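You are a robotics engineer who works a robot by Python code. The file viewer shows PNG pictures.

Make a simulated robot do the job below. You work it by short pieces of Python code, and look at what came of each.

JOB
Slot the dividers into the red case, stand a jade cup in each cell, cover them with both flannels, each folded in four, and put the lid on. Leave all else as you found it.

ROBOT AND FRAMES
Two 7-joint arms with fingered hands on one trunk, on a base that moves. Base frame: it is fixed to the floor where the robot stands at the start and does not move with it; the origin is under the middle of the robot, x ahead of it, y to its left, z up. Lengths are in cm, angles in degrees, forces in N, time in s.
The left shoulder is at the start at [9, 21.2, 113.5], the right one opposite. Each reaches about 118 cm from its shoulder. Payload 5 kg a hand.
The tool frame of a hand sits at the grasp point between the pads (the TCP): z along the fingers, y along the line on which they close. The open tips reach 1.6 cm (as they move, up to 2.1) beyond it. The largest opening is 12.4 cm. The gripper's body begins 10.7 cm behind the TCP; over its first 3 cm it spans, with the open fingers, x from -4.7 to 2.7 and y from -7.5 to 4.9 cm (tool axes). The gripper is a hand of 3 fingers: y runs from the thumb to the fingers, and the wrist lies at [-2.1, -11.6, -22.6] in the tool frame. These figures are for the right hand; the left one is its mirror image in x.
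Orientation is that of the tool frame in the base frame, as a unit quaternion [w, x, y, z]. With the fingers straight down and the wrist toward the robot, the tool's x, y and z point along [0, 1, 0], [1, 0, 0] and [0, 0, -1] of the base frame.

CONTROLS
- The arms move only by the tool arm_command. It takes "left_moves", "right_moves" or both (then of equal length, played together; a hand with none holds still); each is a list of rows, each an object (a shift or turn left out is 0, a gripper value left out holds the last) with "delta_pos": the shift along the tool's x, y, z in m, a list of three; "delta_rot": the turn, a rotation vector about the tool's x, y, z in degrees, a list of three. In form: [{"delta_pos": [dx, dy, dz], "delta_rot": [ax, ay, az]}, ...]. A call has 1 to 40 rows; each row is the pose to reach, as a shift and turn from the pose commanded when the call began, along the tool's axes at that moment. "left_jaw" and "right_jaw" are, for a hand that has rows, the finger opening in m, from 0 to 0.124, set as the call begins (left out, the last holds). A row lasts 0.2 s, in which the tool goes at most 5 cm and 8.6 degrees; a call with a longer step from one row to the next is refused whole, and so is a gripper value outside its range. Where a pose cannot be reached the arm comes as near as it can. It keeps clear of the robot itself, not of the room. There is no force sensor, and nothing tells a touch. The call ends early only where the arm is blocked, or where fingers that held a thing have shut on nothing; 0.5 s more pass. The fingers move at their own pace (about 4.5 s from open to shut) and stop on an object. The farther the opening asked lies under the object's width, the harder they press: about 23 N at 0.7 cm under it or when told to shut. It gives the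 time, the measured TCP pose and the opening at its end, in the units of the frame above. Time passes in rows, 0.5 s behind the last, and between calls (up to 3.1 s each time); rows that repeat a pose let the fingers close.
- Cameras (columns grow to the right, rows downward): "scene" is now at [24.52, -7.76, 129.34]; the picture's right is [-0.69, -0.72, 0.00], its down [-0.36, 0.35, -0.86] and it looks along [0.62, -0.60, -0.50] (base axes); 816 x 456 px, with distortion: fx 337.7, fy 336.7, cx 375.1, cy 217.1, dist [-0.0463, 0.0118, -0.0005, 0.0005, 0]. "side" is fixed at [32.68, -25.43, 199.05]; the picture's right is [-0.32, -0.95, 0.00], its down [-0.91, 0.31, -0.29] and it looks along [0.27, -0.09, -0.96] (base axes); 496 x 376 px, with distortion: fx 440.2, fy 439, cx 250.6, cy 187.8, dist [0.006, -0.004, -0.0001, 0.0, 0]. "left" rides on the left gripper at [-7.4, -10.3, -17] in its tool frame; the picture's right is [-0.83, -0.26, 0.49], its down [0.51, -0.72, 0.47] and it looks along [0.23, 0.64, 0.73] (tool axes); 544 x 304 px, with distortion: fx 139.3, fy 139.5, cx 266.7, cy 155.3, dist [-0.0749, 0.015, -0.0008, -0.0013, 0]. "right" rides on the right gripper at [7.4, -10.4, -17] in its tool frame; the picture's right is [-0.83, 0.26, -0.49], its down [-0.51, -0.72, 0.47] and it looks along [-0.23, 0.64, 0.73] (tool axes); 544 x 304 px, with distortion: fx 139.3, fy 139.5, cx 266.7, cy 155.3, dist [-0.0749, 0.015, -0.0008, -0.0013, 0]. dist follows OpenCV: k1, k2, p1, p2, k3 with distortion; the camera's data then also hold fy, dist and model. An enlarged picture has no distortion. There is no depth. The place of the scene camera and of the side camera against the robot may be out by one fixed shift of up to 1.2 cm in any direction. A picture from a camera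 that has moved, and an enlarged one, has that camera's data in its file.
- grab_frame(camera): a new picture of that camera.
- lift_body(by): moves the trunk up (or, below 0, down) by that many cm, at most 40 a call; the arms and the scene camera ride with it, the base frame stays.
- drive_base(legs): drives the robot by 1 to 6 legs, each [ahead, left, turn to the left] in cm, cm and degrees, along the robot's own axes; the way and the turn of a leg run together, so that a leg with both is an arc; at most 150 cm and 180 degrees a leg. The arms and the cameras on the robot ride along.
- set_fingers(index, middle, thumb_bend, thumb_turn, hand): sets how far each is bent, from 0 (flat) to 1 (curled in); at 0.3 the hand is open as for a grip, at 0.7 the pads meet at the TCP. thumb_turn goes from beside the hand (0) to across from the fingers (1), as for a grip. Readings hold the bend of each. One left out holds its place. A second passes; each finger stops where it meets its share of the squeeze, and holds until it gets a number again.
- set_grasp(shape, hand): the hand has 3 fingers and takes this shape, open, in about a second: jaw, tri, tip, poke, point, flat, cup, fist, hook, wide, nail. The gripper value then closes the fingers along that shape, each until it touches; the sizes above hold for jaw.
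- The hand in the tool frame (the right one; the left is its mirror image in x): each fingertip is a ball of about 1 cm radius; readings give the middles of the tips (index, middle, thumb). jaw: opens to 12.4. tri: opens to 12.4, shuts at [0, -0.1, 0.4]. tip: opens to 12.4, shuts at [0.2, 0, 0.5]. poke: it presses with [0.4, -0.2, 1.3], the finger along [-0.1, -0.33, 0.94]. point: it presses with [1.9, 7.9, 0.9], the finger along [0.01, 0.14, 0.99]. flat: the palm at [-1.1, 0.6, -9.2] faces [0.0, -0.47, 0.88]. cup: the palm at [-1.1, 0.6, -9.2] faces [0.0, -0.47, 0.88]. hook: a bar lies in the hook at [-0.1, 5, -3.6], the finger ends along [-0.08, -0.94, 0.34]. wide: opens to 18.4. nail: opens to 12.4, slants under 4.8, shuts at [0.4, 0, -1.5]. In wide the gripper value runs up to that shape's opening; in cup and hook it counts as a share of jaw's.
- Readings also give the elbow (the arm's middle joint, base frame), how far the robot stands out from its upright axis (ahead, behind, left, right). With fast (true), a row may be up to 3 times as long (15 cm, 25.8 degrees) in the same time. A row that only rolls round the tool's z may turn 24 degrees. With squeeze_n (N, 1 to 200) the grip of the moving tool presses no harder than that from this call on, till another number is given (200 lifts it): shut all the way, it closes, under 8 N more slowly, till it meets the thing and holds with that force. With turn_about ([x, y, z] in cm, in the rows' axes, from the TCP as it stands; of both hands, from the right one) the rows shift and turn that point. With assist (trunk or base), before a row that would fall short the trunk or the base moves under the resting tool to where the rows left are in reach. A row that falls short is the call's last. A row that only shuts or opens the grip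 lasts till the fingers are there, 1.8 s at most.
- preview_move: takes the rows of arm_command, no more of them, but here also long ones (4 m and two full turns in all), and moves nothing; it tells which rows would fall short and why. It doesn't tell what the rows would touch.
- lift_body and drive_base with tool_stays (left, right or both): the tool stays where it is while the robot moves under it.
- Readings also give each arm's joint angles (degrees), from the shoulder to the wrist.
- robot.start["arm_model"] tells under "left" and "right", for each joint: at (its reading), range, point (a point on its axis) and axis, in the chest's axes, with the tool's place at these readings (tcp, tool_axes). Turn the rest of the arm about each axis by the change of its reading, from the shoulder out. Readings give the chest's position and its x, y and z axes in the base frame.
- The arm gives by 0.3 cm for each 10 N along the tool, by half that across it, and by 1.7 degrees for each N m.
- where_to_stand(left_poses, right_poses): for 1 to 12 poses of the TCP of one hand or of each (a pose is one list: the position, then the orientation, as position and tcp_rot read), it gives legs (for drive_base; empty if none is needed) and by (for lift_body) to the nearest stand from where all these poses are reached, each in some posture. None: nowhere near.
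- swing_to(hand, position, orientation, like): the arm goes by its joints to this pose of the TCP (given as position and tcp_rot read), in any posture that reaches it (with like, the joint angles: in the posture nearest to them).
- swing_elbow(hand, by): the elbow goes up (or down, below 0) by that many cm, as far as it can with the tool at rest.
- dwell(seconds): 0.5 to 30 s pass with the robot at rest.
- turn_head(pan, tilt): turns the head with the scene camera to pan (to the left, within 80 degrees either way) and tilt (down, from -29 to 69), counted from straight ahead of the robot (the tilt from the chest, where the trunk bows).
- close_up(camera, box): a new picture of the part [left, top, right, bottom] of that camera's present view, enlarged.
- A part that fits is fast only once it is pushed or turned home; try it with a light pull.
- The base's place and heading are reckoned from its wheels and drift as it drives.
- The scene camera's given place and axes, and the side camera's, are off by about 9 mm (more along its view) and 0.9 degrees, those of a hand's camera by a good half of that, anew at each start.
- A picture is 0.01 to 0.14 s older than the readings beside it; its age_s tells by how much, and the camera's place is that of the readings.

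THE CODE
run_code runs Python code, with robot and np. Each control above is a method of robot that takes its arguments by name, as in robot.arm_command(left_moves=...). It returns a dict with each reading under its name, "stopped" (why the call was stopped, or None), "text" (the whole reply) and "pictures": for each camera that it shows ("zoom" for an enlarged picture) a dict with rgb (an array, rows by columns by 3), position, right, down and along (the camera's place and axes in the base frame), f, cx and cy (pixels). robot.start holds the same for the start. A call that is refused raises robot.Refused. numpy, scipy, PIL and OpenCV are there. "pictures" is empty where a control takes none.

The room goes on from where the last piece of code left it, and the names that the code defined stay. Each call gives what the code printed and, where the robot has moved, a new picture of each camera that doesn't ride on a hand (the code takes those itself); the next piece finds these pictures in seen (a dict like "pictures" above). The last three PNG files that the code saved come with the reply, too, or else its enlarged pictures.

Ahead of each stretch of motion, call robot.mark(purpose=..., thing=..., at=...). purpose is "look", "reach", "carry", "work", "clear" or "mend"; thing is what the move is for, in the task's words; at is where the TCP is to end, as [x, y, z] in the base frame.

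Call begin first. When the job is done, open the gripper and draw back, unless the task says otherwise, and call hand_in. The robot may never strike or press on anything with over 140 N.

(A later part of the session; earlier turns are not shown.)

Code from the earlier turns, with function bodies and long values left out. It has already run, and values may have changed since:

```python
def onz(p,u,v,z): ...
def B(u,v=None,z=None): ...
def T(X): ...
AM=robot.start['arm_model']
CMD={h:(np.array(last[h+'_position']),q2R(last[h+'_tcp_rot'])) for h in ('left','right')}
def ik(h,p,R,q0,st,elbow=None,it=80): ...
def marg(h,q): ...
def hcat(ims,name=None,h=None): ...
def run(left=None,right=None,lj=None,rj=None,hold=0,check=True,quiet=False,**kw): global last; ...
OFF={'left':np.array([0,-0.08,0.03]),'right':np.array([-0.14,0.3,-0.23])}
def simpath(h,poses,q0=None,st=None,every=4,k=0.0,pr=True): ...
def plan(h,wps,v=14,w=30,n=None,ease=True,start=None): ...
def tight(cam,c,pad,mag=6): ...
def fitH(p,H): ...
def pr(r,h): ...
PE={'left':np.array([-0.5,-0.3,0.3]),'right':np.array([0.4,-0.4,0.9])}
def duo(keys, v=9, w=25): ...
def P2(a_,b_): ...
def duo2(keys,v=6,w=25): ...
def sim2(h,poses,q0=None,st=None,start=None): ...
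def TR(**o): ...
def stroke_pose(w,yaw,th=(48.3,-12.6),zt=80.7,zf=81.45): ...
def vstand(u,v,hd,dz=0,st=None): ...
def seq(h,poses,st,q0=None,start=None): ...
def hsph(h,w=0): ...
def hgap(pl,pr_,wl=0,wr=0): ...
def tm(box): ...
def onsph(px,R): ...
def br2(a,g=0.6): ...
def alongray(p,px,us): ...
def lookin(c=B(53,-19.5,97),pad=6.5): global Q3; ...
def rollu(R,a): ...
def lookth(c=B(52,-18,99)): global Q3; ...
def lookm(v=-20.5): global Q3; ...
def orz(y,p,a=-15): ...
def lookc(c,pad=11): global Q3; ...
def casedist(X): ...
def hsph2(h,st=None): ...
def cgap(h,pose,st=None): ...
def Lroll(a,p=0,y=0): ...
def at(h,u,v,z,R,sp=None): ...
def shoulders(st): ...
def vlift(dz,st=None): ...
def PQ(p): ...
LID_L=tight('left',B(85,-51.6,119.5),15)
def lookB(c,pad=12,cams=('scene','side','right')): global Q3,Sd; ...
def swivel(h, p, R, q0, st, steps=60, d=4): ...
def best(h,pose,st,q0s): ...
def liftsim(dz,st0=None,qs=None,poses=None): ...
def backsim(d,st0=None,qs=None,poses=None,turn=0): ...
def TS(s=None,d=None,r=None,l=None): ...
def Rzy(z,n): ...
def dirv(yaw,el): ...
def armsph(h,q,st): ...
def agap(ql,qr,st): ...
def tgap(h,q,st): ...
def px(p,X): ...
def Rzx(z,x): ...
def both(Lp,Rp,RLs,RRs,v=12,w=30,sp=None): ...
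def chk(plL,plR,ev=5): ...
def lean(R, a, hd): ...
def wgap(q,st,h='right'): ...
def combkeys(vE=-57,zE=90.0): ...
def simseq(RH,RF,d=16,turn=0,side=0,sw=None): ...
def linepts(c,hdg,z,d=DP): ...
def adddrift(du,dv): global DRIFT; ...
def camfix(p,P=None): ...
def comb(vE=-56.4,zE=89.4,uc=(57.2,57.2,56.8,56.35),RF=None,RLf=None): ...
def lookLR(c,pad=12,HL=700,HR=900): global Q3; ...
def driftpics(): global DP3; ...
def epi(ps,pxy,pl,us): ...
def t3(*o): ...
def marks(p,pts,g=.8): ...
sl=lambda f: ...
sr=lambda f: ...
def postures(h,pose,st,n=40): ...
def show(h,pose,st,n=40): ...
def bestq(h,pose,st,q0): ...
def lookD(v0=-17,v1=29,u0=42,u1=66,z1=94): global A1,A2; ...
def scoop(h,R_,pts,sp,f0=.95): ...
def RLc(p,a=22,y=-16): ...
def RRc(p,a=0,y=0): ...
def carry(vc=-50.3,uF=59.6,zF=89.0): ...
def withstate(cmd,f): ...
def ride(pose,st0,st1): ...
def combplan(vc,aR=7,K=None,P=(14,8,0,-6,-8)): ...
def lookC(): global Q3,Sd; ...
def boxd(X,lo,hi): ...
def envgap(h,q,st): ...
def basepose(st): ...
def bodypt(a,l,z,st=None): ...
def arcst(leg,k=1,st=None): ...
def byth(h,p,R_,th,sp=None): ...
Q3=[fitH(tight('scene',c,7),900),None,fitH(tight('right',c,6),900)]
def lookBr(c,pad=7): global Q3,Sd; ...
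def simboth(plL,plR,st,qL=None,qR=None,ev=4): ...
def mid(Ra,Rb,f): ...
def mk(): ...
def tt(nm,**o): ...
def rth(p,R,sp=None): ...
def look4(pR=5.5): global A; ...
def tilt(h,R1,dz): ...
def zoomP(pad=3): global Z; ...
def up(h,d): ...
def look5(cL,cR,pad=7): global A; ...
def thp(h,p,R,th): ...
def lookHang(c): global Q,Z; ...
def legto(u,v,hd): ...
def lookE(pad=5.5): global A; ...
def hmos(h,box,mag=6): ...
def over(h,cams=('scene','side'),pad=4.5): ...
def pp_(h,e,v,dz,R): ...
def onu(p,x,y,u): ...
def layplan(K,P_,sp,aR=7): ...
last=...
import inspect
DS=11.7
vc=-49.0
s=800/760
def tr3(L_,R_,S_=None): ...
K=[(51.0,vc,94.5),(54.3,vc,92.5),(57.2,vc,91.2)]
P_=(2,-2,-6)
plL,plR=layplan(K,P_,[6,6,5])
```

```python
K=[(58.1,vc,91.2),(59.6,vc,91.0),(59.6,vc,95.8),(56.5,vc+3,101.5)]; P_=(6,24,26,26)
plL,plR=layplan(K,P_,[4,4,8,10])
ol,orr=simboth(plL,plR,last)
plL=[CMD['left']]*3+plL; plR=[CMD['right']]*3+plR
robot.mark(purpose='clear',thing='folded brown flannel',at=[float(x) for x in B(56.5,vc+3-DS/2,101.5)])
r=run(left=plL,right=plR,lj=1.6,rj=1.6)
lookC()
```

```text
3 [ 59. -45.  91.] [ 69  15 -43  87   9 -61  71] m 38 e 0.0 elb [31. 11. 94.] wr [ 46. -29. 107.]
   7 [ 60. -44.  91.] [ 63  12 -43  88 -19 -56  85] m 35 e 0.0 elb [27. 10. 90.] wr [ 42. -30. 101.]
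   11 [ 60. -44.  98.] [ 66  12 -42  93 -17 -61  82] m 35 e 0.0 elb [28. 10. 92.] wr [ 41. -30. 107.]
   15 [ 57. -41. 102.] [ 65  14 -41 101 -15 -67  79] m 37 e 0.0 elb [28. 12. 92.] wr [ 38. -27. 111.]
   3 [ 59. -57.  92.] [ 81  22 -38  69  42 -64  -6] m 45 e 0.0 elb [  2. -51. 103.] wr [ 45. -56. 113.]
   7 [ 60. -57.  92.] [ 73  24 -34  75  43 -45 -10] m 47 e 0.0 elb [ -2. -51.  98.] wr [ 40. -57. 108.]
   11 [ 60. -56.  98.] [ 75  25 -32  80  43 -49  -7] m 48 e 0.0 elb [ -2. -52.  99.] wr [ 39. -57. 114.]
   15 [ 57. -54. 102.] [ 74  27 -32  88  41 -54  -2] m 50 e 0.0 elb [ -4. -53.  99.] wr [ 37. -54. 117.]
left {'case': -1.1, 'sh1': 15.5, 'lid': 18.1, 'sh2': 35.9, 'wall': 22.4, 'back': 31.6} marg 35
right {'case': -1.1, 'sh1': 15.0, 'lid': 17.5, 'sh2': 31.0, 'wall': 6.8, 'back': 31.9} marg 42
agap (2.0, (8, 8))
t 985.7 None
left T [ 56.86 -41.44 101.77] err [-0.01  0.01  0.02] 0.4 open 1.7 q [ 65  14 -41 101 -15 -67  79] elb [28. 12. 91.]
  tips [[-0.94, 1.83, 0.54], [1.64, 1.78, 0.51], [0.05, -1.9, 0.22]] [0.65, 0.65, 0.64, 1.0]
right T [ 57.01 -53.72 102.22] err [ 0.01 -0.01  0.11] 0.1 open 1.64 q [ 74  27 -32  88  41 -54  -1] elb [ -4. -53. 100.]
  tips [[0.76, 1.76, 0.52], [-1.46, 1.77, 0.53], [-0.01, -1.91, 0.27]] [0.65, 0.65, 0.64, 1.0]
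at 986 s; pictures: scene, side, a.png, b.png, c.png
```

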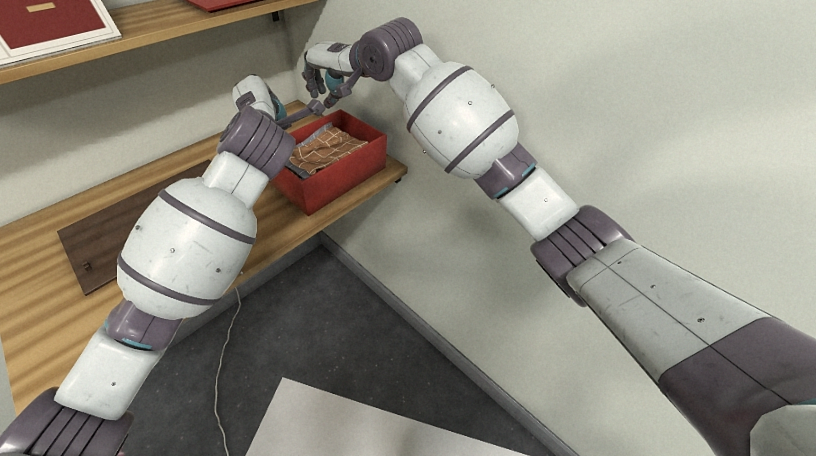

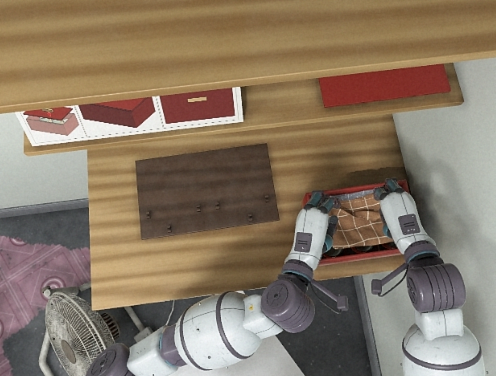

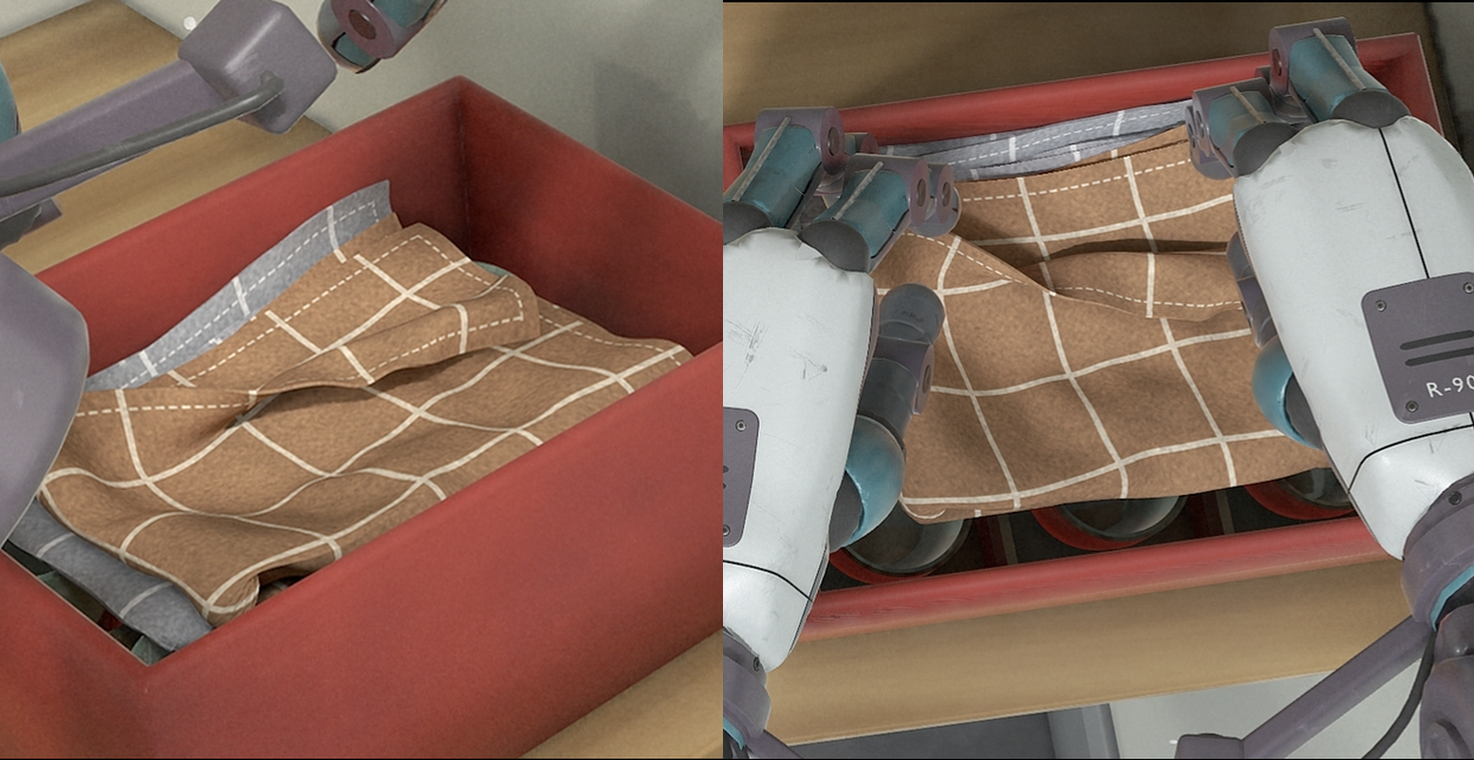

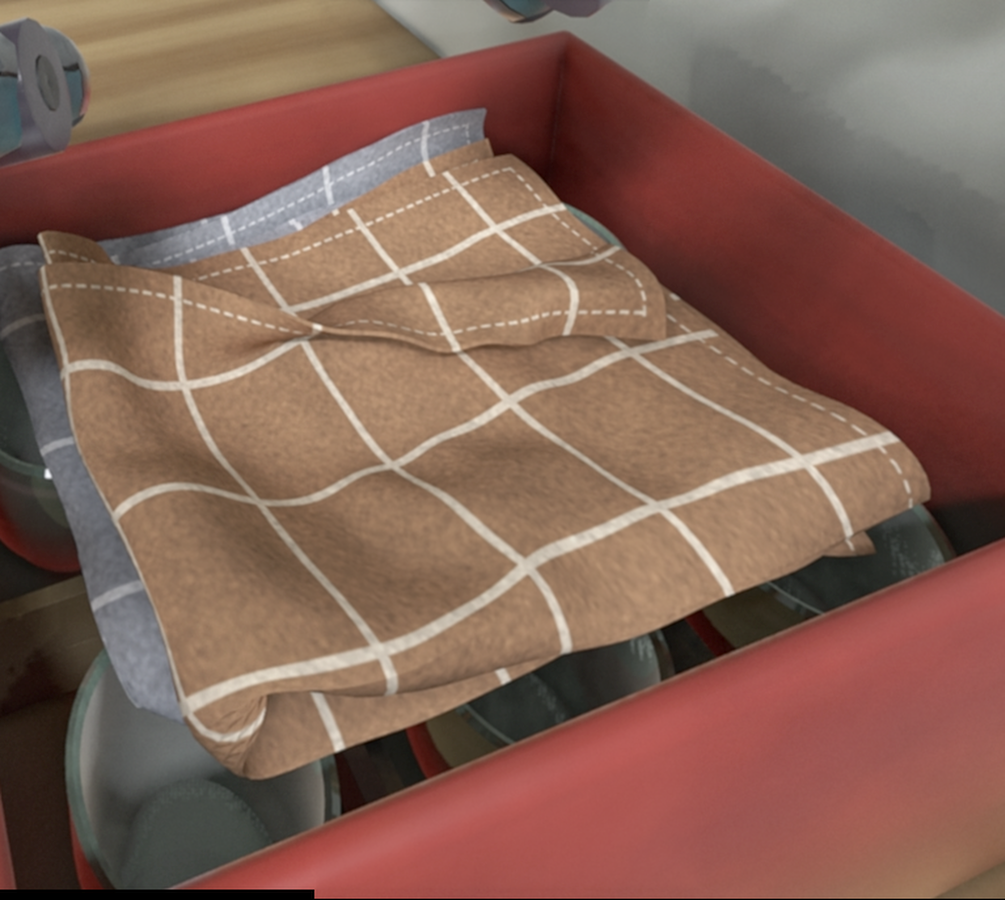

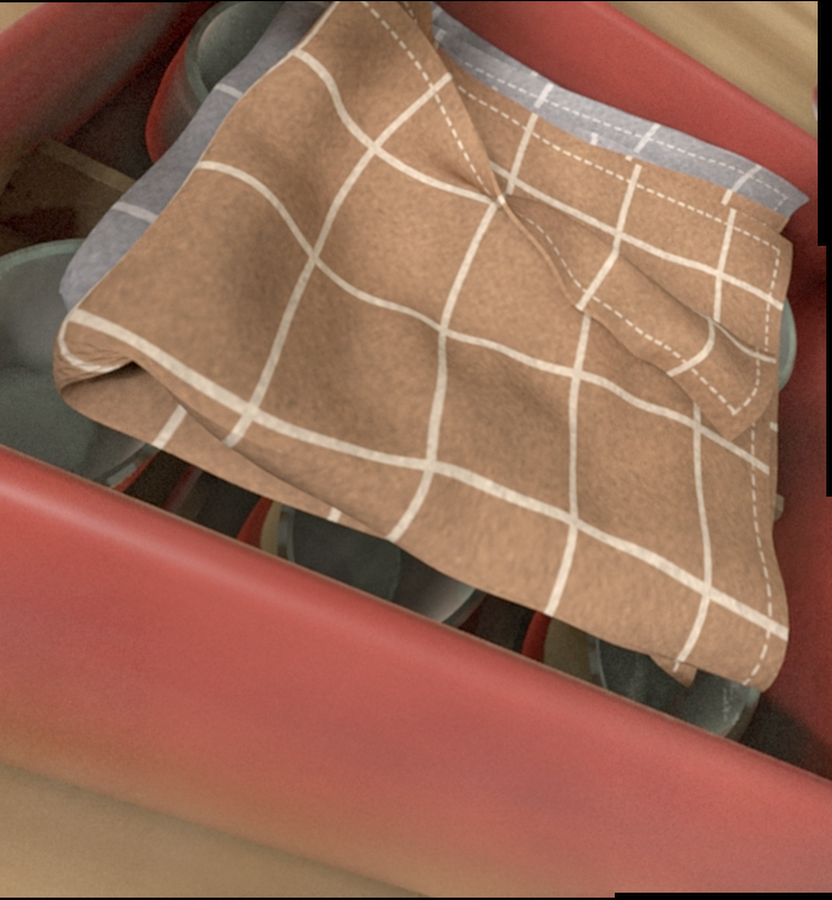

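```python
print('flap corner(stitch)',tr3((645,313),(735,412),(522,317)))
print('flap corner',tr3((665,337),(733,440),(538,335)))
print('flap l4 hem',tr3((568,333),(670,373),(463,352)))
print('flap l3 hem',tr3((457,349),(580,307),(372,382)))
print('flap l2 hem',tr3((317,328),(503,200),(252,400)))
print('l1 hem',tr3((179,279),(448,76),(121,391)))
print('crest right',tr3((620,250),(775,358),(506,277)))
print('crest l4',tr3((560,275),(712,325),(455,306)))
print('crest l3',tr3((424,285),(613,255),(341,346)))
print('2nd layer X4',tr3((495,229),(720,273),(406,294)))
print('2nd layer X3',tr3((400,273),(618,237)))
print('2nd layer corner',tr3((513,169),(778,247),(420,236)))
print('2nd layer hem3',tr3((352,211),(637,167),(268,312)))
print('m4',tr3((630,352),(697,423),(511,352)))
print('m3',tr3((510,402),(577,373),(416,412)))
print('m2',tr3((393,465),(443,328),(327,474)))
print('m1',tr3((260,501),(315,259)))
print('t1',tr3((184,385),(374,149),(148,482)))
print('x1',tr3((381,652),(251,413),(331,541)))
print('x2',tr3((527,567),(432,466),(427,480)))
print('x3',tr3((657,508),(574,521),(519,427)))
print('x4',tr3((803,461),(708,592),(620,376)))
print('case rear right corner',t3((Q3[1],(568,33)),(Q3[0],(461*s,77*s))))
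print(OFF,PE)
```

```text
flap corner(stitch) (array([ 55.2, -57.2,  88.7]), [0.09, 0.12, 0.14])
flap corner (array([ 54.9, -57.7,  88. ]), [0.11, 0.17, 0.22])
flap l4 hem (array([ 55.7, -55.1,  88.1]), [0.12, 0.09, 0.15])
flap l3 hem (array([ 55.9, -51.6,  88.6]), [0.12, 0.07, 0.14])
flap l2 hem (array([ 57.6, -48.3,  88.7]), [0.16, 0.05, 0.13])
l1 hem (array([ 59.6, -45. ,  89.6]), [0.15, 0.06, 0.1])
crest right (array([ 57.3, -58.4,  88.6]), [0.16, 0.16, 0.16])
crest l4 (array([ 56.9, -55.8,  88.9]), [0.21, 0.21, 0.08])
crest l3 (array([ 57.9, -52.1,  88.7]), [0.09, 0.08, 0.16])
2nd layer X4 (array([ 60.2, -56.6,  87.4]), [0.15, 0.11, 0.17])
2nd layer X3 (array([ 59.7, -52.8,  87.1]), [0.03, 0.03])
2nd layer corner (array([ 61.6, -58.4,  88.2]), [0.17, 0.16, 0.11])
2nd layer hem3 (array([ 62.1, -52.4,  87.8]), [0.15, 0.04, 0.16])
m4 (array([ 54.8, -56.4,  87.9]), [0.12, 0.13, 0.17])
m3 (array([ 54.8, -52.5,  87.6]), [0.15, 0.11, 0.21])
m2 (array([ 54.3, -48.5,  87.6]), [0.17, 0.07, 0.21])
m1 (array([ 54. , -44.7,  88.3]), [0.04, 0.04])
t1 (array([ 58.2, -44.5,  87.2]), [0.12, 0.02, 0.11])
x1 (array([ 50.1, -45.2,  89.3]), [0.09, 0.03, 0.1])
x2 (array([ 50.7, -49.3,  88.9]), [0.08, 0.06, 0.08])
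x3 (array([ 50.9, -53.1,  88.7]), [0.08, 0.08, 0.05])
x4 (array([ 50.8, -57.2,  88.6]), [0.05, 0.1, 0.09])
case rear right corner (array([ 62.8, -61.4,  92.2]), [0.03, 0.03])
{'left': array([0.1 , 1.43, 0.04]), 'right': array([ 0.09,  1.92, -0.3 ])} {'left': array([ 0. , -0.3,  0.2]), 'right': array([ 0. , -0.3,  0.2])}
at 986 s; pictures: none, as the robot has not moved
```

```python
TH_=np.array([0,-1.2,0.4])
def thumb_at(u,v,zb,R): return (B(u,v,zb+1.0)-OFF['right']-R@TH_,R)
R1=RRc(28,7,0); R2=RRc(30,7,0)
wps=[thumb_at(54.6,-55.0,91.5,R1)+(10,),thumb_at(55.3,-55.2,87.9,R1)+(6,),thumb_at(56.6,-55.3,87.6,R1)+(4,),thumb_at(59.8,-55.4,87.7,R2)+(4,),thumb_at(60.5,-55.4,90.0,R2)+(5,),thumb_at(58.5,-54,97.5,R2)+(10,)]
plR=plan('right',wps)
print(len(plR))
o=simpath('right',plR)
ql=np.array(last['left_joint angles'])
print('agap',min(agap(ql,q,last) for q,_ in o))
for p,R in plR:
    th=T(p+OFF['right']+R@TH_); fi=T(p+OFF['right']+R@np.array([0.8,1.15,0.5])); mi=T(p+OFF['right']+R@np.array([-1.6,1.15,0.5]))
    print(th.round(1),fi.round(1),mi.round(1))
```

```text
23
   3 [ 56. -56.  97.] [ 70  29 -32  86  43 -48  -5] m 52 e 0.0 elb [ -6. -53.  98.] wr [ 35. -56. 112.]
   7 [ 56. -57.  91.] [ 67  28 -32  82  44 -41  -9] m 51 e 0.0 elb [ -8. -52.  96.] wr [ 35. -57. 106.]
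   11 [ 59. -57.  90.] [ 69  26 -33  77  45 -38 -11] m 49 e 0.0 elb [ -5. -51.  96.] wr [ 38. -57. 104.]
   15 [ 61. -57.  90.] [ 71  24 -34  73  46 -36 -14] m 47 e 0.0 elb [ -3. -50.  97.] wr [ 40. -58. 104.]
   19 [ 61. -57.  96.] [ 73  25 -33  77  44 -41 -10] m 48 e 0.0 elb [ -3. -51.  98.] wr [ 40. -57. 110.]
   22 [ 60. -56. 100.] [ 73  26 -32  82  43 -46  -7] m 49 e 0.0 elb [ -3. -52.  99.] wr [ 38. -56. 114.]
agap (2.2, (8, 8))
[ 55.7 -52.1 100.5] [ 57.8 -51.2 101.4] [ 57.8 -53.6 101.6]
[ 55.4 -52.7  99.3] [ 57.6 -51.8 100.1] [ 57.6 -54.1 100.4]
[ 55.1 -53.5  97.5] [ 57.2 -52.6  98.3] [ 57.2 -55.   98.6]
[ 54.8 -54.2  95.6] [ 56.9 -53.3  96.5] [ 56.9 -55.7  96.8]
[ 54.6 -54.7  94. ] [ 56.8 -53.8  94.9] [ 56.8 -56.2  95.2]
[ 54.6 -55.   92.5] [ 56.7 -54.1  93.4] [ 56.7 -56.5  93.7]
[ 54.7 -55.1  91.1] [ 56.8 -54.2  92. ] [ 56.8 -56.5  92.3]
[ 54.9 -55.1  89.8] [ 57.  -54.2  90.7] [ 57.  -56.6  91. ]
[ 55.2 -55.2  89. ] [ 57.4 -54.3  89.9] [ 57.4 -56.7  90.2]
[ 55.8 -55.3  88.7] [ 57.9 -54.3  89.6] [ 57.9 -56.7  89.9]
[ 56.6 -55.3  88.6] [ 58.8 -54.4  89.5] [ 58.8 -56.8  89.8]
[ 57.5 -55.3  88.6] [ 59.6 -54.4  89.5] [ 59.6 -56.8  89.8]
[ 58.4 -55.4  88.6] [ 60.5 -54.4  89.6] [ 60.5 -56.8  89.9]
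[ 59.2 -55.4  88.6] [ 61.3 -54.5  89.6] [ 61.3 -56.8  89.9]
[ 59.8 -55.4  88.7] [ 61.9 -54.5  89.7] [ 61.9 -56.9  90. ]
[ 60.2 -55.4  89.2] [ 62.2 -54.5  90.2] [ 62.2 -56.9  90.4]
[ 60.4 -55.4  90.3] [ 62.5 -54.5  91.3] [ 62.5 -56.9  91.6]
[ 60.5 -55.4  91.5] [ 62.6 -54.5  92.5] [ 62.6 -56.8  92.8]
[ 60.3 -55.2  93. ] [ 62.3 -54.3  94. ] [ 62.3 -56.6  94.3]
[ 59.8 -54.8  94.8] [ 61.9 -53.9  95.8] [ 61.9 -56.3  96.1]
[ 59.2 -54.4  96.7] [ 61.3 -53.5  97.7] [ 61.3 -55.9  98. ]
[ 58.7 -54.1  98. ] [ 60.8 -53.2  99. ] [ 60.8 -55.6  99.3]
[ 58.5 -54.   98.5] [ 60.6 -53.1  99.5] [ 60.6 -55.5  99.8]
at 986 s; pictures: none, as the robot has not moved
```

```python
robot.mark(purpose='mend',thing='flipped corner of the brown flannel',at=[float(x) for x in plR[-1][0]])
r=run(right=plR,rj=0)
lookC()
```

```text
t 990.7 None
right T [ 59.66 -55.72  99.76] err [0.01 0.06 0.02] 0.2 open 0.0 q [ 73  26 -32  82  43 -46  -7] elb [ -3. -52.  99.]
  tips [[1.19, 0.27, 0.35], [-1.75, 0.4, 0.35], [-0.23, -0.44, -0.01]] [0.71, 0.71, 0.73, 1.0]
at 991 s; pictures: scene, side, a.png, b.png, c.png
```

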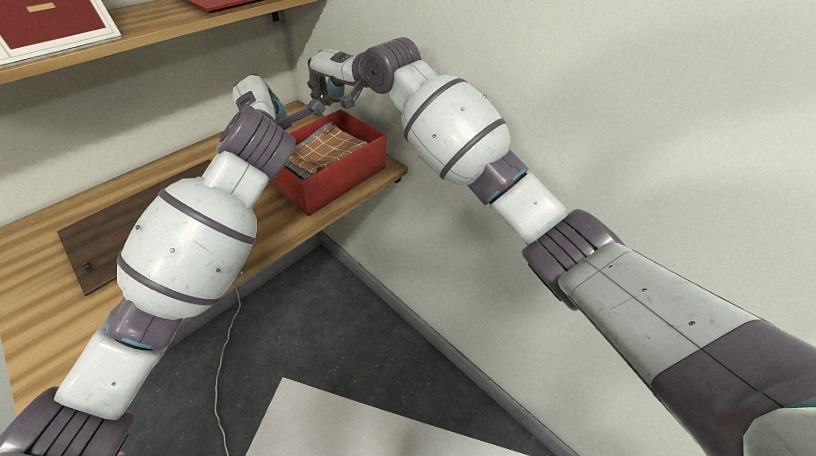

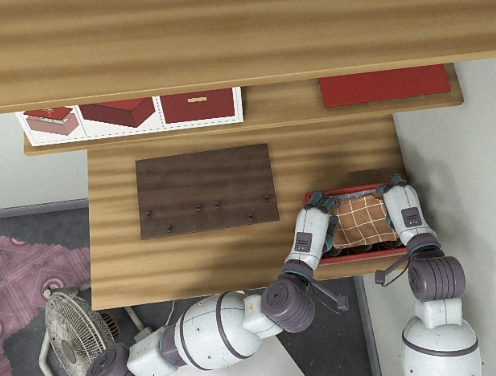

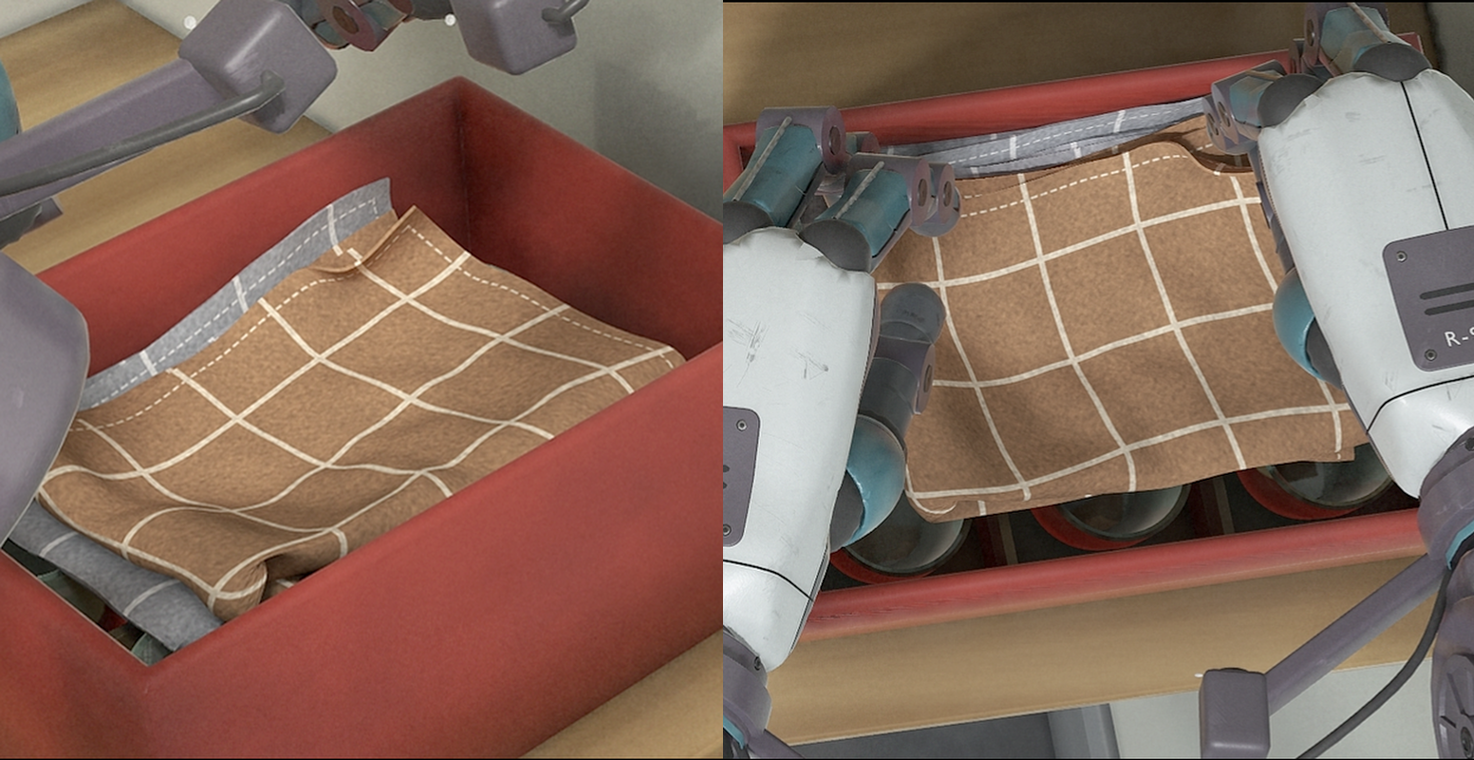

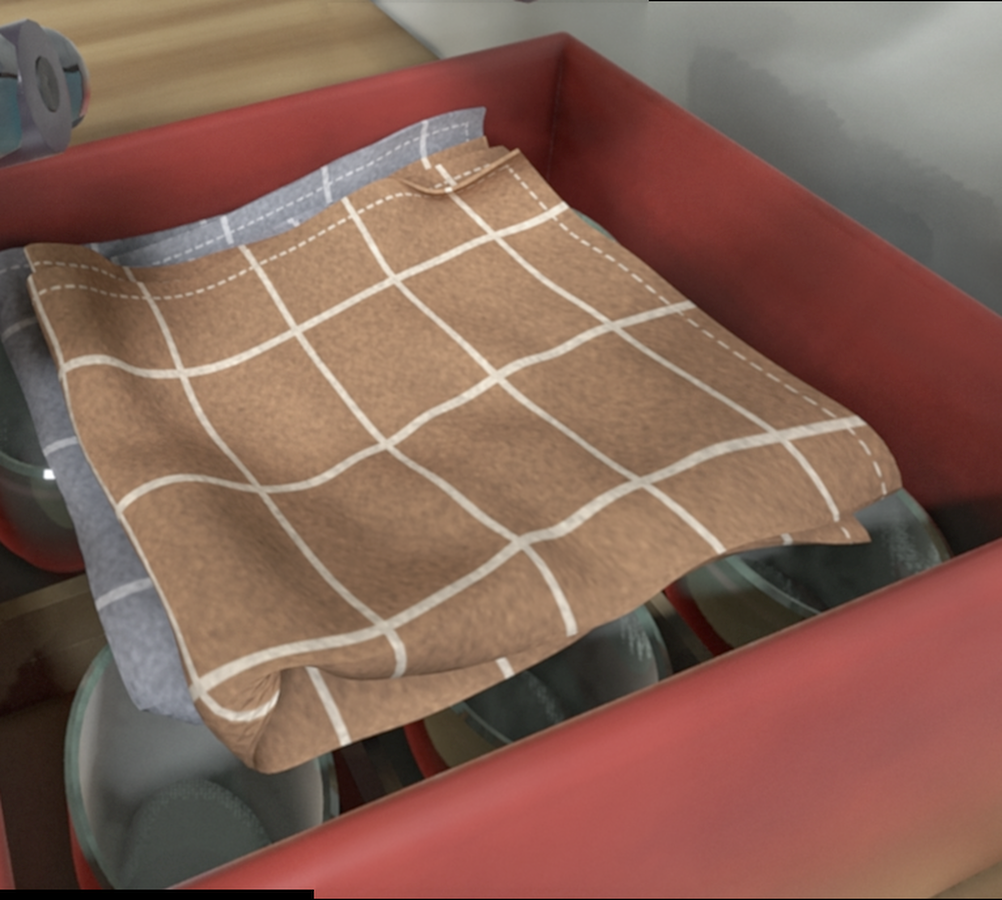

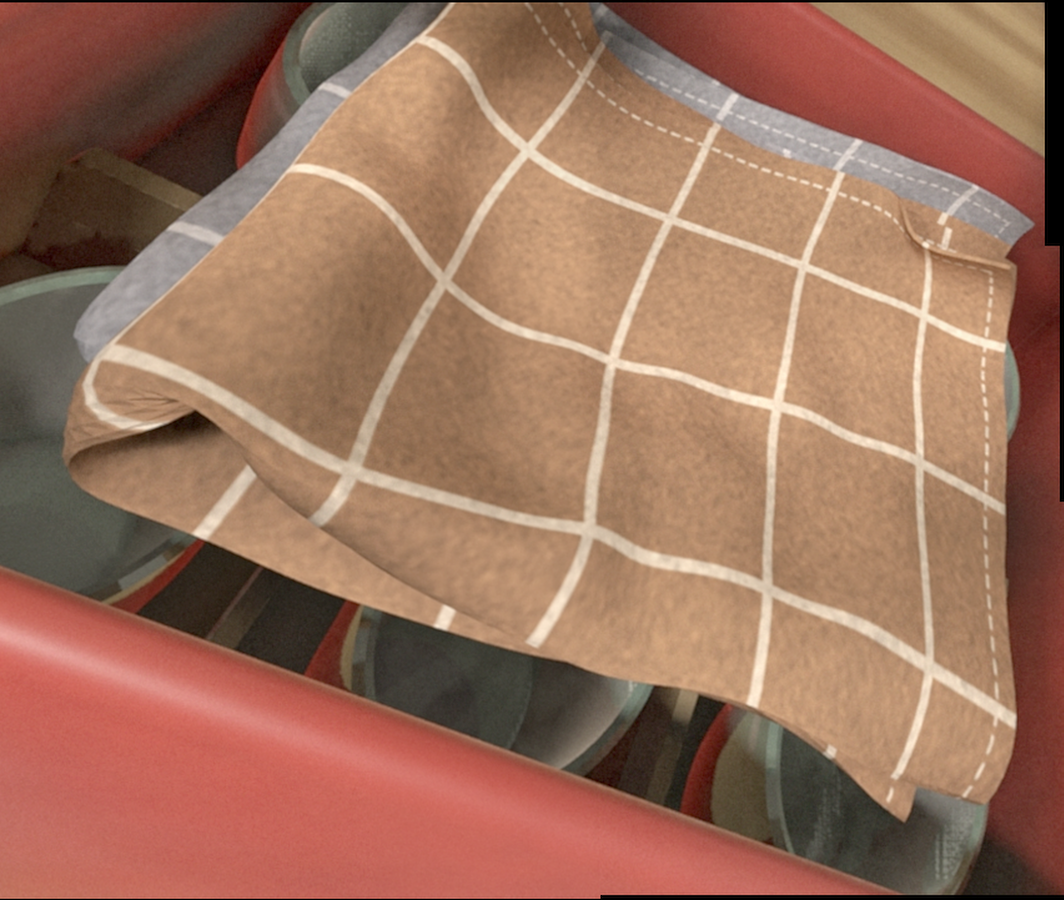

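```python
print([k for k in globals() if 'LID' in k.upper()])
print(type(LID_L), LID_L.keys() if isinstance(LID_L,dict) else len(LID_L))
p=LID_L
print(T(np.array(p['position'])), p['f'], p['rgb'].shape)
for _ in range(3): robot.grab_frame(camera='side')
LS=fitH(tight('side',B(82,-51.6,119),16),700)
hcat([br2(fitH(p,700)['rgb'],.8)],'a.png'); hcat([br2(LS['rgb'],.8)],'b.png')
import linecache
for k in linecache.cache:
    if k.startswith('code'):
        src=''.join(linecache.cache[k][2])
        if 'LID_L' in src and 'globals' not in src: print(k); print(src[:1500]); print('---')
```

```text
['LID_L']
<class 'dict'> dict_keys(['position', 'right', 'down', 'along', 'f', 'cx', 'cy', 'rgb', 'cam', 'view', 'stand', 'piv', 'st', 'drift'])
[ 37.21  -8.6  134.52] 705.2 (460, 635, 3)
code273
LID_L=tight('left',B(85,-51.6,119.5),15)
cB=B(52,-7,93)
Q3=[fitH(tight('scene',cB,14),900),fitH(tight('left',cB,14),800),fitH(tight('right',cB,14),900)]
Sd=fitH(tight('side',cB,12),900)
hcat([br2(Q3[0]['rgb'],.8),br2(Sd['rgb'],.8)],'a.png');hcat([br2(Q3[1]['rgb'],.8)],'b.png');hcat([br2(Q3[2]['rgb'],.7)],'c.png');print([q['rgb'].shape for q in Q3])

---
at 991 s; pictures: a.png, b.png
```

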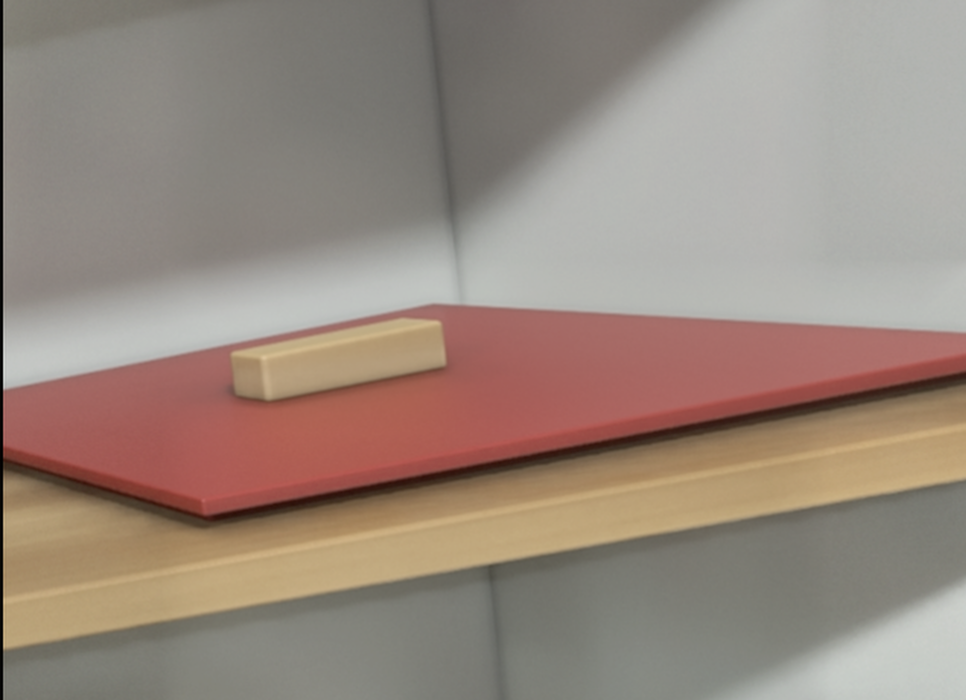

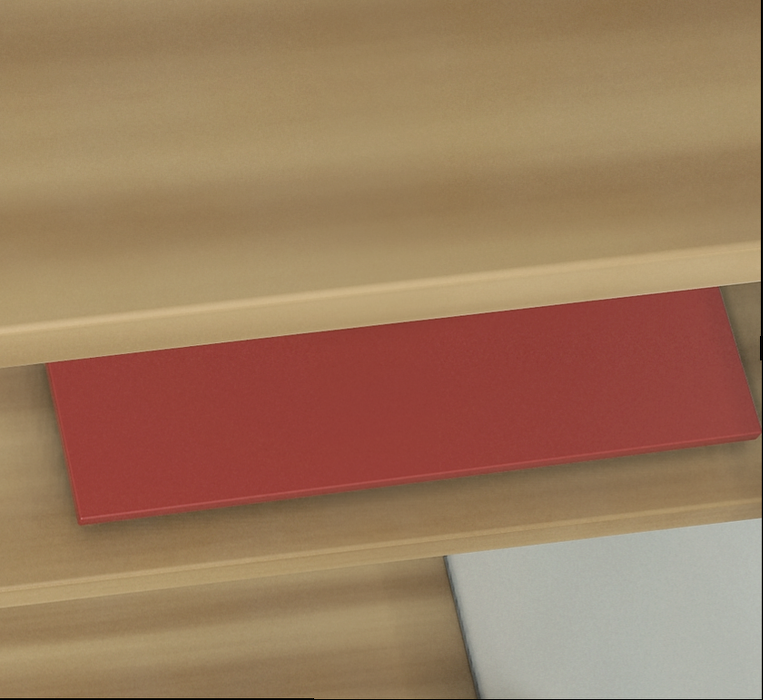

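```python
PL=fitH(LID_L,700); c=camfix(PL)
for nm,xy in (('lid FL',(205,500)),('lid RR',(437,304)),('h FL bot',(270,401)),('h FR bot',(446,366)),('h RL bot',(235,396))):
    print(nm,T(onz(c,*xy,118.74)).round(2))
for z in (120.3,120.6,120.9,121.2):
    print(z,[T(onz(c,*xy,z)).round(2)[:2].tolist() for xy in ((266,358),(443,321),(231,353),(405,318))])
c=camfix(LS)
print([T(onz(c,*xy,118.74)).round(2).tolist() for xy in ((81,518),(758,431),(48,363),(720,288))])
print({k:v for k,v in last.items() if k not in('pictures','text')})
```

```text
lid FL [ 74.97 -38.35 118.74]
lid RR [ 93.11 -64.45 118.74]
h FL bot [ 83.64 -48.25 118.74]
h FR bot [ 83.87 -55.2  118.74]
h RL bot [ 85.1  -48.17 118.74]
120.3 [[84.42, -48.97], [84.86, -56.26], [86.11, -49.06], [86.34, -56.3]]
120.6 [[83.42, -48.09], [83.84, -55.23], [85.07, -48.19], [85.3, -55.27]]
120.9 [[82.41, -47.22], [82.83, -54.2], [84.03, -47.31], [84.25, -54.24]]
121.2 [[81.41, -46.35], [81.82, -53.17], [82.98, -46.44], [83.2, -53.21]]
[[76.0, -38.59, 118.74], [76.35, -64.8, 118.74], [82.59, -38.48, 118.74], [82.55, -64.9, 118.74]]
{'stopped': None, 't': 990.7, 'left_position': [46.98, -52.37, 101.74], 'left_tcp_rot': [0.376, 0.763, 0.522, -0.066], 'left_opening': 1.7, 'left_shape': 'jaw', 'left_bend': [0.65, 0.65, 0.64, 1.0], 'left_fingertips': [[-0.94, 1.83, 0.54], [1.64, 1.78, 0.51], [0.05, -1.9, 0.22]], 'left_joint angles': [64.9, 14.4, -41.3, 101.3, -15.0, -66.8, 78.7], 'left_elbow': [30.1, 5.6, 91.51], 'right_position': [46.77, -66.91, 99.76], 'right_tcp_rot': [0.237, 0.74, 0.619, 0.116], 'right_opening': 0.0, 'right_shape': 'jaw', 'right_bend': [0.71, 0.71, 0.73, 1.0], 'right_fingertips': [[1.19, 0.27, 0.35], [-1.75, 0.4, 0.35], [-0.23, -0.44, -0.01]], 'right_joint angles': [73.4, 25.6, -31.6, 81.8, 43.0, -46.0, -6.9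], 'right_elbow': [-13.9, -50.2, 98.91], "right joints allow a turn about the tool's z of": [60.0, -160.0], 'trunk travel left (down, up)': [-45.3, 11.1], 'robot x, y, heading': [-19.09, 7.49, -40.5], 'stands out': [102.0, 26.0, 39.0, 49.0], 'chest position': [-15.52, 4.09, 126.85], 'chest axes': [[0.6867, -0.5869, -0.4289], [0.6497, 0.7602, 0.0], [0.3261, -0.2786, 0.9033]], 'head pan, tilt': [-16.9, 49.0]}
at 991 s; pictures: none, as the robot has not moved
```

```python
print(AM['right']['range'])
def trial(u,v,hd,dz,pitch=12,ln=0,verbose=False):
    st=vstand(u,v,hd,st=vlift(dz))
    R=RRc(pitch,ln,0)
    K=[(62,-50.5,112),(66,-51.6,124),(80,-51.6,123.5),(85.07,-51.6,120.2),(85.07,-51.6,121.4),(63.5,-51,121.6),(57,-50,103),(56.08,-49.86,93.3)]
    q=np.array(last['right_joint angles'],float); out=[]
    prev=np.array((58,-54,99.))
    for k in K:
        k=np.array(k)
        for f in (0.33,0.66,1):
            q,e,a,P=ik('right',B(*(prev+(k-prev)*f))-OFF['right'],R,q,st,it=25)
        prev=k; g=envgap('right',q,st)
        out.append((e,marg('right',q),g['wall'][0],g['sh2'][0],q.copy()))
        if verbose: print(k,q.round(0),round(e,1),T(P[3]).round(0),T(P[5]).round(0),g)
    return max(o[0] for o in out),min(o[1] for o in out),min(o[2] for o in out),min(o[3] for o in out),min(o[4][3] for o in out)
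for u,v,hd in ((-20.2,3.4,-28.5),(-12,-1,-28.5),(-8,-3,-28.5),(-8,0,-20),(-6.6,-1.2,-14.9),(-4,-3,-20),(-2,-2,-15)):
    for dz in (0,5,10):
        print(u,v,hd,dz,np.round(trial(u,v,hd,dz),1))
```

```text
[[-66.0, 170.0], [-23.0, 147.0], [-147.0, 147.0], [2.0, 144.0], [-164.0, 164.0], [-115.0, 115.0], [-172.0, 172.0]]
-20.2 3.4 -28.5 0 [11.1  5.7  3.2  3.1  7.7]
-20.2 3.4 -28.5 5 [12.5  4.7  3.9  3.1  6.7]
-20.2 3.4 -28.5 10 [13.2  5.4  4.5  3.3  7.4]
-12 -1 -28.5 0 [54.   0.  -4.  -1.3  2. ]
-12 -1 -28.5 5 [162.6   0.   -8.7  -1.3   2. ]
-12 -1 -28.5 10 [ 1.9  4.7  0.6 -1.3  6.7]
-8 -3 -28.5 0 [ 0.  26.8  2.2 -1.3 41.6]
-8 -3 -28.5 5 [ 0.  27.   3.  -1.3 41.6]
-8 -3 -28.5 10 [ 0.  26.7  3.7 -1.3 40.2]
-8 0 -20 0 [ 0.  26.9  2.1 -1.3 49.8]
-8 0 -20 5 [ 0.  31.   3.  -1.3 49.8]
-8 0 -20 10 [ 0.  35.2  3.7 -1.3 48.7]
-6.6 -1.2 -14.9 0 [ 0.  25.1 -0.6 -1.3 61. ]
-6.6 -1.2 -14.9 5 [ 0.  29.4  0.2 -1.3 61.1]
-6.6 -1.2 -14.9 10 [ 0.  34.   1.  -1.3 60.3]
-4 -3 -20 0 [ 0.  23.6 -1.2 -1.3 64.3]
-4 -3 -20 5 [ 0.  27.7 -0.4 -1.3 64.5]
-4 -3 -20 10 [ 0.  32.   0.1 -1.3 63.7]
-2 -2 -15 0 [ 0.  23.1 -2.7 -1.3 72.4]
-2 -2 -15 5 [ 0.  25.  -1.9 -1.3 72.6]
-2 -2 -15 10 [ 0.  27.7 -1.4 -1.3 72. ]
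at 991 s; pictures: none, as the robot has not moved
```

```python
def tcp(h,u,v,z,R,sp=None):
    p=B(u,v,z)-OFF[h]
    return (p,R) if sp is None else (p,R,sp)
def full(u,v,hd,dz,verbose=False):
    leg=legto(u,v,hd); st1=arcst(leg); st2=vlift(dz,st1)
    aft=tcp('right',63,-50,124-dz,RRc(28,0,0)); pre=ride(aft,st1,last)
    plR=plan('right',[pre],v=16)
    aftL=tcp('left',38,0,106,RLc(24,14,-22)); preL=ride(aftL,st1,last)
    plL=plan('left',[tcp('left',48,-27,106,RLc(26,26,-20)),preL],v=20)
    oR=simpath('right',plR,pr=verbose); oL=simpath('left',plL,pr=verbose)
    q=oR[-1][0]; w0=min(wgap(x,last) for x,_ in oR); w1=min(wgap(q,arcst(leg,k)) for k in (0.25,.5,.75,1))
    s0=tcp('right',63,-50,124,RRc(28,0,0))
    wps=[tcp('right',78,-51.6,123,RRc(26,0,0)),tcp('right',84.5,-51.6,122,RRc(20,0,0)),tcp('right',85.07,-51.6,120.2,RRc(10,0,0)),tcp('right',84.5,-51.6,121.0,RRc(10,0,0)),tcp('right',63.5,-51,121.2,RRc(10,0,0)),tcp('right',57,-50,103,RRc(10,0,0)),tcp('right',56.08,-49.86,93.3,RRc(10,0,0))]
    pl=plan('right',wps,start=s0)
    q=ik('right',*s0,q,st2)[0]
    o=simpath('right',pl,q0=q,st=st2,pr=verbose); g=[envgap('right',x,st2) for x,_ in o]
    print((u,v,hd,dz),leg,'pre',T(pre[0]).round(0),'wall',w0,w1,{k:min(x[k] for x in g) for k in ('wall','sh2','sh1')},'marg',round(min(marg('right',x) for x,_ in o)),'q4min',round(min(x[3] for x,_ in o)),'L tgap',tgap('left',oL[-1][0],st1),round(min(marg('left',x) for x,_ in oL)))
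    return plL,plR,leg
for a in ((-8,0,-20,0),(-8,0,-20,5),(-8,-1,-24,0),(-8,-1,-24,6),(-7,0,-24,0),(-6,1,-24,0),(-6,0,-28.5,0),(-6,2,-20,0)): full(*a)
```

```text
(-8, 0, -20, 0) [12.5, 2.0, 8.5] pre [ 43. -59. 124.] wall 1.0 0.4 {'wall': (1.9, 2), 'sh2': (0.2, 13), 'sh1': (0.9, 18)} marg 25 q4min 48 L tgap 20.0 0
(-8, 0, -20, 5) [12.5, 2.0, 8.5] pre [ 43. -59. 119.] wall 1.3 0.8 {'wall': (2.5, 2), 'sh2': (0.2, 13), 'sh1': (0.9, 18)} marg 29 q4min 48 L tgap 20.0 0
(-8, -1, -24, 0) [12.9, 1.5, 4.5] pre [ 47. -53. 124.] wall 3.5 0.5 {'wall': (2.0, 2), 'sh2': (0.2, 13), 'sh1': (0.9, 18)} marg 25 q4min 44 L tgap 8.6 0
(-8, -1, -24, 6) [12.9, 1.5, 4.5] pre [ 47. -53. 118.] wall 4.2 1.1 {'wall': (2.8, 2), 'sh2': (0.2, 13), 'sh1': (0.9, 18)} marg 30 q4min 43 L tgap 8.6 0
(-7, 0, -24, 0) [13.4, 2.8, 4.5] pre [ 46. -54. 124.] wall 2.9 0.8 {'wall': (2.3, 2), 'sh2': (0.2, 13), 'sh1': (0.9, 18)} marg 25 q4min 46 L tgap 8.8 0
(-6, 1, -24, 0) [13.8, 4.2, 4.5] pre [ 45. -55. 124.] wall 2.4 1.3 {'wall': (2.8, 2), 'sh2': (0.2, 13), 'sh1': (0.9, 18)} marg 25 q4min 48 L tgap 35.7 0
(-6, 0, -28.5, 0) [14.1, 3.8, 0.0] pre [ 49. -49. 124.] wall 4.8 1.4 {'wall': (2.9, 2), 'sh2': (0.2, 13), 'sh1': (0.9, 18)} marg 26 q4min 43 L tgap 25.2 0
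(-6, 2, -20, 0) [13.5, 4.6, 8.5] pre [ 40. -60. 124.] wall -0.3 0.1 {'wall': (2.7, 2), 'sh2': (0.2, 13), 'sh1': (0.9, 18)} marg 25 q4min 51 L tgap 8.5 0
at 991 s; pictures: none, as the robot has not moved
```

```python
for tgt,R in (((40,-16,106),RLc(26,26,-22)),((34,-12,108),RLc(30,24,-25)),((30,-8,108),RLc(35,24,-30)),((36,-8,104),RLc(30,20,-20))):
    plL=plan('left',[tcp('left',*tgt,R)],v=20)
    print(tgt); oL=simpath('left',plL,every=5)
    print([tgap('left',oL[-1][0],arcst([14,4,0],k)) for k in (0,.5,1)],envgap('left',oL[-1][0],arcst([14,4,0])))
for a in ((-5,2,-28.5,0),(-4,2,-28.5,0),(-4,2,-28.5,6),(-4,3,-26,0),(-3,3,-28.5,0)): full(*a)
```

```text
(40, -16, 106)
   4 [ 49. -29. 104.] [ 57  26 -39 124 -11 -76  75] m 20 e 0.0 elb [27. 23. 90.] wr [ 30. -15. 113.]
   9 [ 40. -17. 106.] [ 48  38 -34 144  -6 -81  74] m 0 e 0.3 elb [24. 35. 91.] wr [ 22.  -2. 115.]
[19.0, 13.2, 8.6] {'case': (20.8, 18), 'sh1': (16.5, 15), 'lid': (27.4, 16), 'sh2': (32.8, 10), 'wall': (46.8, 16), 'back': (37.6, 17)}
(34, -12, 108)
   4 [ 48. -30. 104.] [ 57  25 -40 124 -13 -76  75] m 20 e 0.0 elb [27. 22. 89.] wr [ 29. -16. 113.]
   9 [ 36. -16. 107.] [ 45  40 -36 144 -12 -83  74] m 0 e 6.6 elb [23. 37. 91.] wr [ 22.  -2. 113.]
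   11 [ 34. -13. 108.] [ 42  44 -35 144 -12 -83  75] m 0 e 10.9 elb [22. 40. 92.] wr [ 22.   0. 111.]
[17.7, 16.6, 12.9] {'case': (23.3, 16), 'sh1': (17.1, 15), 'lid': (32.1, 14), 'sh2': (37.0, 10), 'wall': (52.6, 16), 'back': (36.3, 17)}
(30, -8, 108)
   4 [ 48. -31. 104.] [ 56  24 -41 123 -16 -73  76] m 21 e 0.0 elb [26. 22. 89.] wr [ 29. -16. 112.]
   9 [ 36. -17. 107.] [ 43  40 -38 144 -19 -76  76] m 0 e 4.6 elb [22. 37. 91.] wr [ 20.  -2. 111.]
   13 [ 30.  -9. 108.] [ 26  58 -31 144 -25 -72  85] m 0 e 19.5 elb [17. 52. 99.] wr [ 22.   8. 104.]
[11.9, 11.5, 11.5] {'case': (30.5, 16), 'sh1': (19.9, 15), 'lid': (40.7, 14), 'sh2': (42.5, 10), 'wall': (60.9, 8), 'back': (35.5, 17)}
(36, -8, 104)
   4 [ 50. -30. 103.] [ 57  25 -40 122 -14 -76  75] m 22 e 0.0 elb [27. 22. 89.] wr [ 31. -16. 112.]
   9 [ 40. -15. 104.] [ 44  40 -36 144 -13 -83  75] m 0 e 2.1 elb [23. 37. 91.] wr [ 22.  -1. 112.]
   12 [ 36.  -9. 104.] [ 36  48 -32 144 -13 -83  77] m 0 e 9.8 elb [20. 44. 94.] wr [ 23.   3. 109.]
[14.4, 14.1, 13.7] {'case': (26.7, 16), 'sh1': (18.0, 15), 'lid': (36.0, 14), 'sh2': (39.4, 10), 'wall': (55.9, 8), 'back': (35.4, 17)}
(-5, 2, -28.5, 0) [14.0, 6.1, 0.0] pre [ 48. -51. 124.] wall 3.9 2.6 {'wall': (4.1, 2), 'sh2': (0.2, 13), 'sh1': (0.9, 18)} marg 26 q4min 43 L tgap 47.7 0
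(-4, 2, -28.5, 0) [14.9, 6.6, 0.0] pre [ 47. -51. 124.] wall 3.6 2.3 {'wall': (3.8, 2), 'sh2': (0.2, 13), 'sh1': (0.9, 18)} marg 26 q4min 47 L tgap 50.0 0
(-4, 2, -28.5, 6) [14.9, 6.6, 0.0] pre [ 47. -51. 118.] wall 4.2 2.9 {'wall': (4.6, 2), 'sh2': (0.2, 13), 'sh1': (0.9, 18)} marg 31 q4min 46 L tgap 50.0 0
(-4, 3, -26, 0) [14.6, 7.1, 2.5] pre [ 45. -54. 124.] wall 2.2 2.2 {'wall': (4.0, 2), 'sh2': (0.2, 13), 'sh1': (0.9, 18)} marg 26 q4min 49 L tgap 31.5 0
(-3, 3, -28.5, 0) [15.3, 7.9, 0.0] pre [ 46. -52. 124.] wall 3.0 2.7 {'wall': (4.2, 2), 'sh2': (0.2, 13), 'sh1': (0.9, 18)} marg 26 q4min 48 L tgap 44.0 0
at 991 s; pictures: none, as the robot has not moved
```

```python
leg=[14.0,6.1,0.0]; st1=arcst(leg)
pre=ride(tcp('right',63,-50,124,RRc(28,0,0)),st1,last)
plR=plan('right',[tcp('right',55,-53.5,108,RRc(29,4,0)),pre],v=16)
plL=plan('left',[tcp('left',55,-26,102,RLc(24,24,-10)),tcp('left',54,-6,98,RLc(20,12,0))],v=20)
oL=simpath('left',plL); oR=simpath('right',plR)
n=max(len(oL),len(oR)); print('agap',min(agap(oL[min(i,len(oL)-1)][0],oR[min(i,len(oR)-1)][0],last) for i in range(n)))
print([tgap('left',oL[-1][0],arcst(leg,k)) for k in (0,.5,1)],envgap('left',oL[-1][0],st1)); print(envgap('right',oR[-1][0],st1), min(wgap(q,last) for q,_ in oR), min(envgap('left',q,last)['case'] for q,_ in oL))
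sc=robot.grab_frame(camera='scene')['pictures']['scene']; print(T(np.array(sc['position'])),T(np.array(sc['along'])))
```

```text
3 [ 56. -32. 102.] [ 62  22 -38 113  -9 -78  74] m 31 e 0.0 elb [29. 18. 91.] wr [ 36. -19. 113.]
   7 [ 55. -17. 101.] [ 56  33 -32 125  -2 -90  70] m 19 e 0.0 elb [28. 29. 92.] wr [ 36.  -8. 115.]
   11 [54. -7. 98.] [ 50  41 -27 129   3 -93  70] m 15 e 0.0 elb [26. 36. 94.] wr [ 36.  -2. 114.]
   3 [ 56. -56. 107.] [ 75  29 -29  89  45 -54  -2] m 52 e 0.0 elb [ -4. -54. 101.] wr [ 35. -57. 121.]
   7 [ 51. -53. 117.] [ 80  32 -26  98  49 -66   5] m 46 e 0.0 elb [ -5. -57. 104.] wr [ 30. -55. 132.]
   11 [ 48. -51. 124.] [ 84  32 -25 102  51 -74  10] m 41 e 0.0 elb [ -4. -58. 107.] wr [ 27. -53. 139.]
agap (5.7, (8, 8))
[15.3, 14.2, 11.6] {'case': (28.6, 18), 'sh1': (6.2, 10), 'lid': (32.4, 10), 'sh2': (30.4, 13), 'wall': (53.7, 8), 'back': (22.9, 15)}
{'case': (28.9, 4), 'sh1': (10.5, 17), 'lid': (10.3, 16), 'sh2': (11.5, 10), 'wall': (4.3, 2), 'back': (29.5, 16)} 3.7 (8.2, 18)
[ -2.52  -9.71 139.39] [ 0.46 -0.47 -0.75]
at 991 s; pictures: none, as the robot has not moved
```

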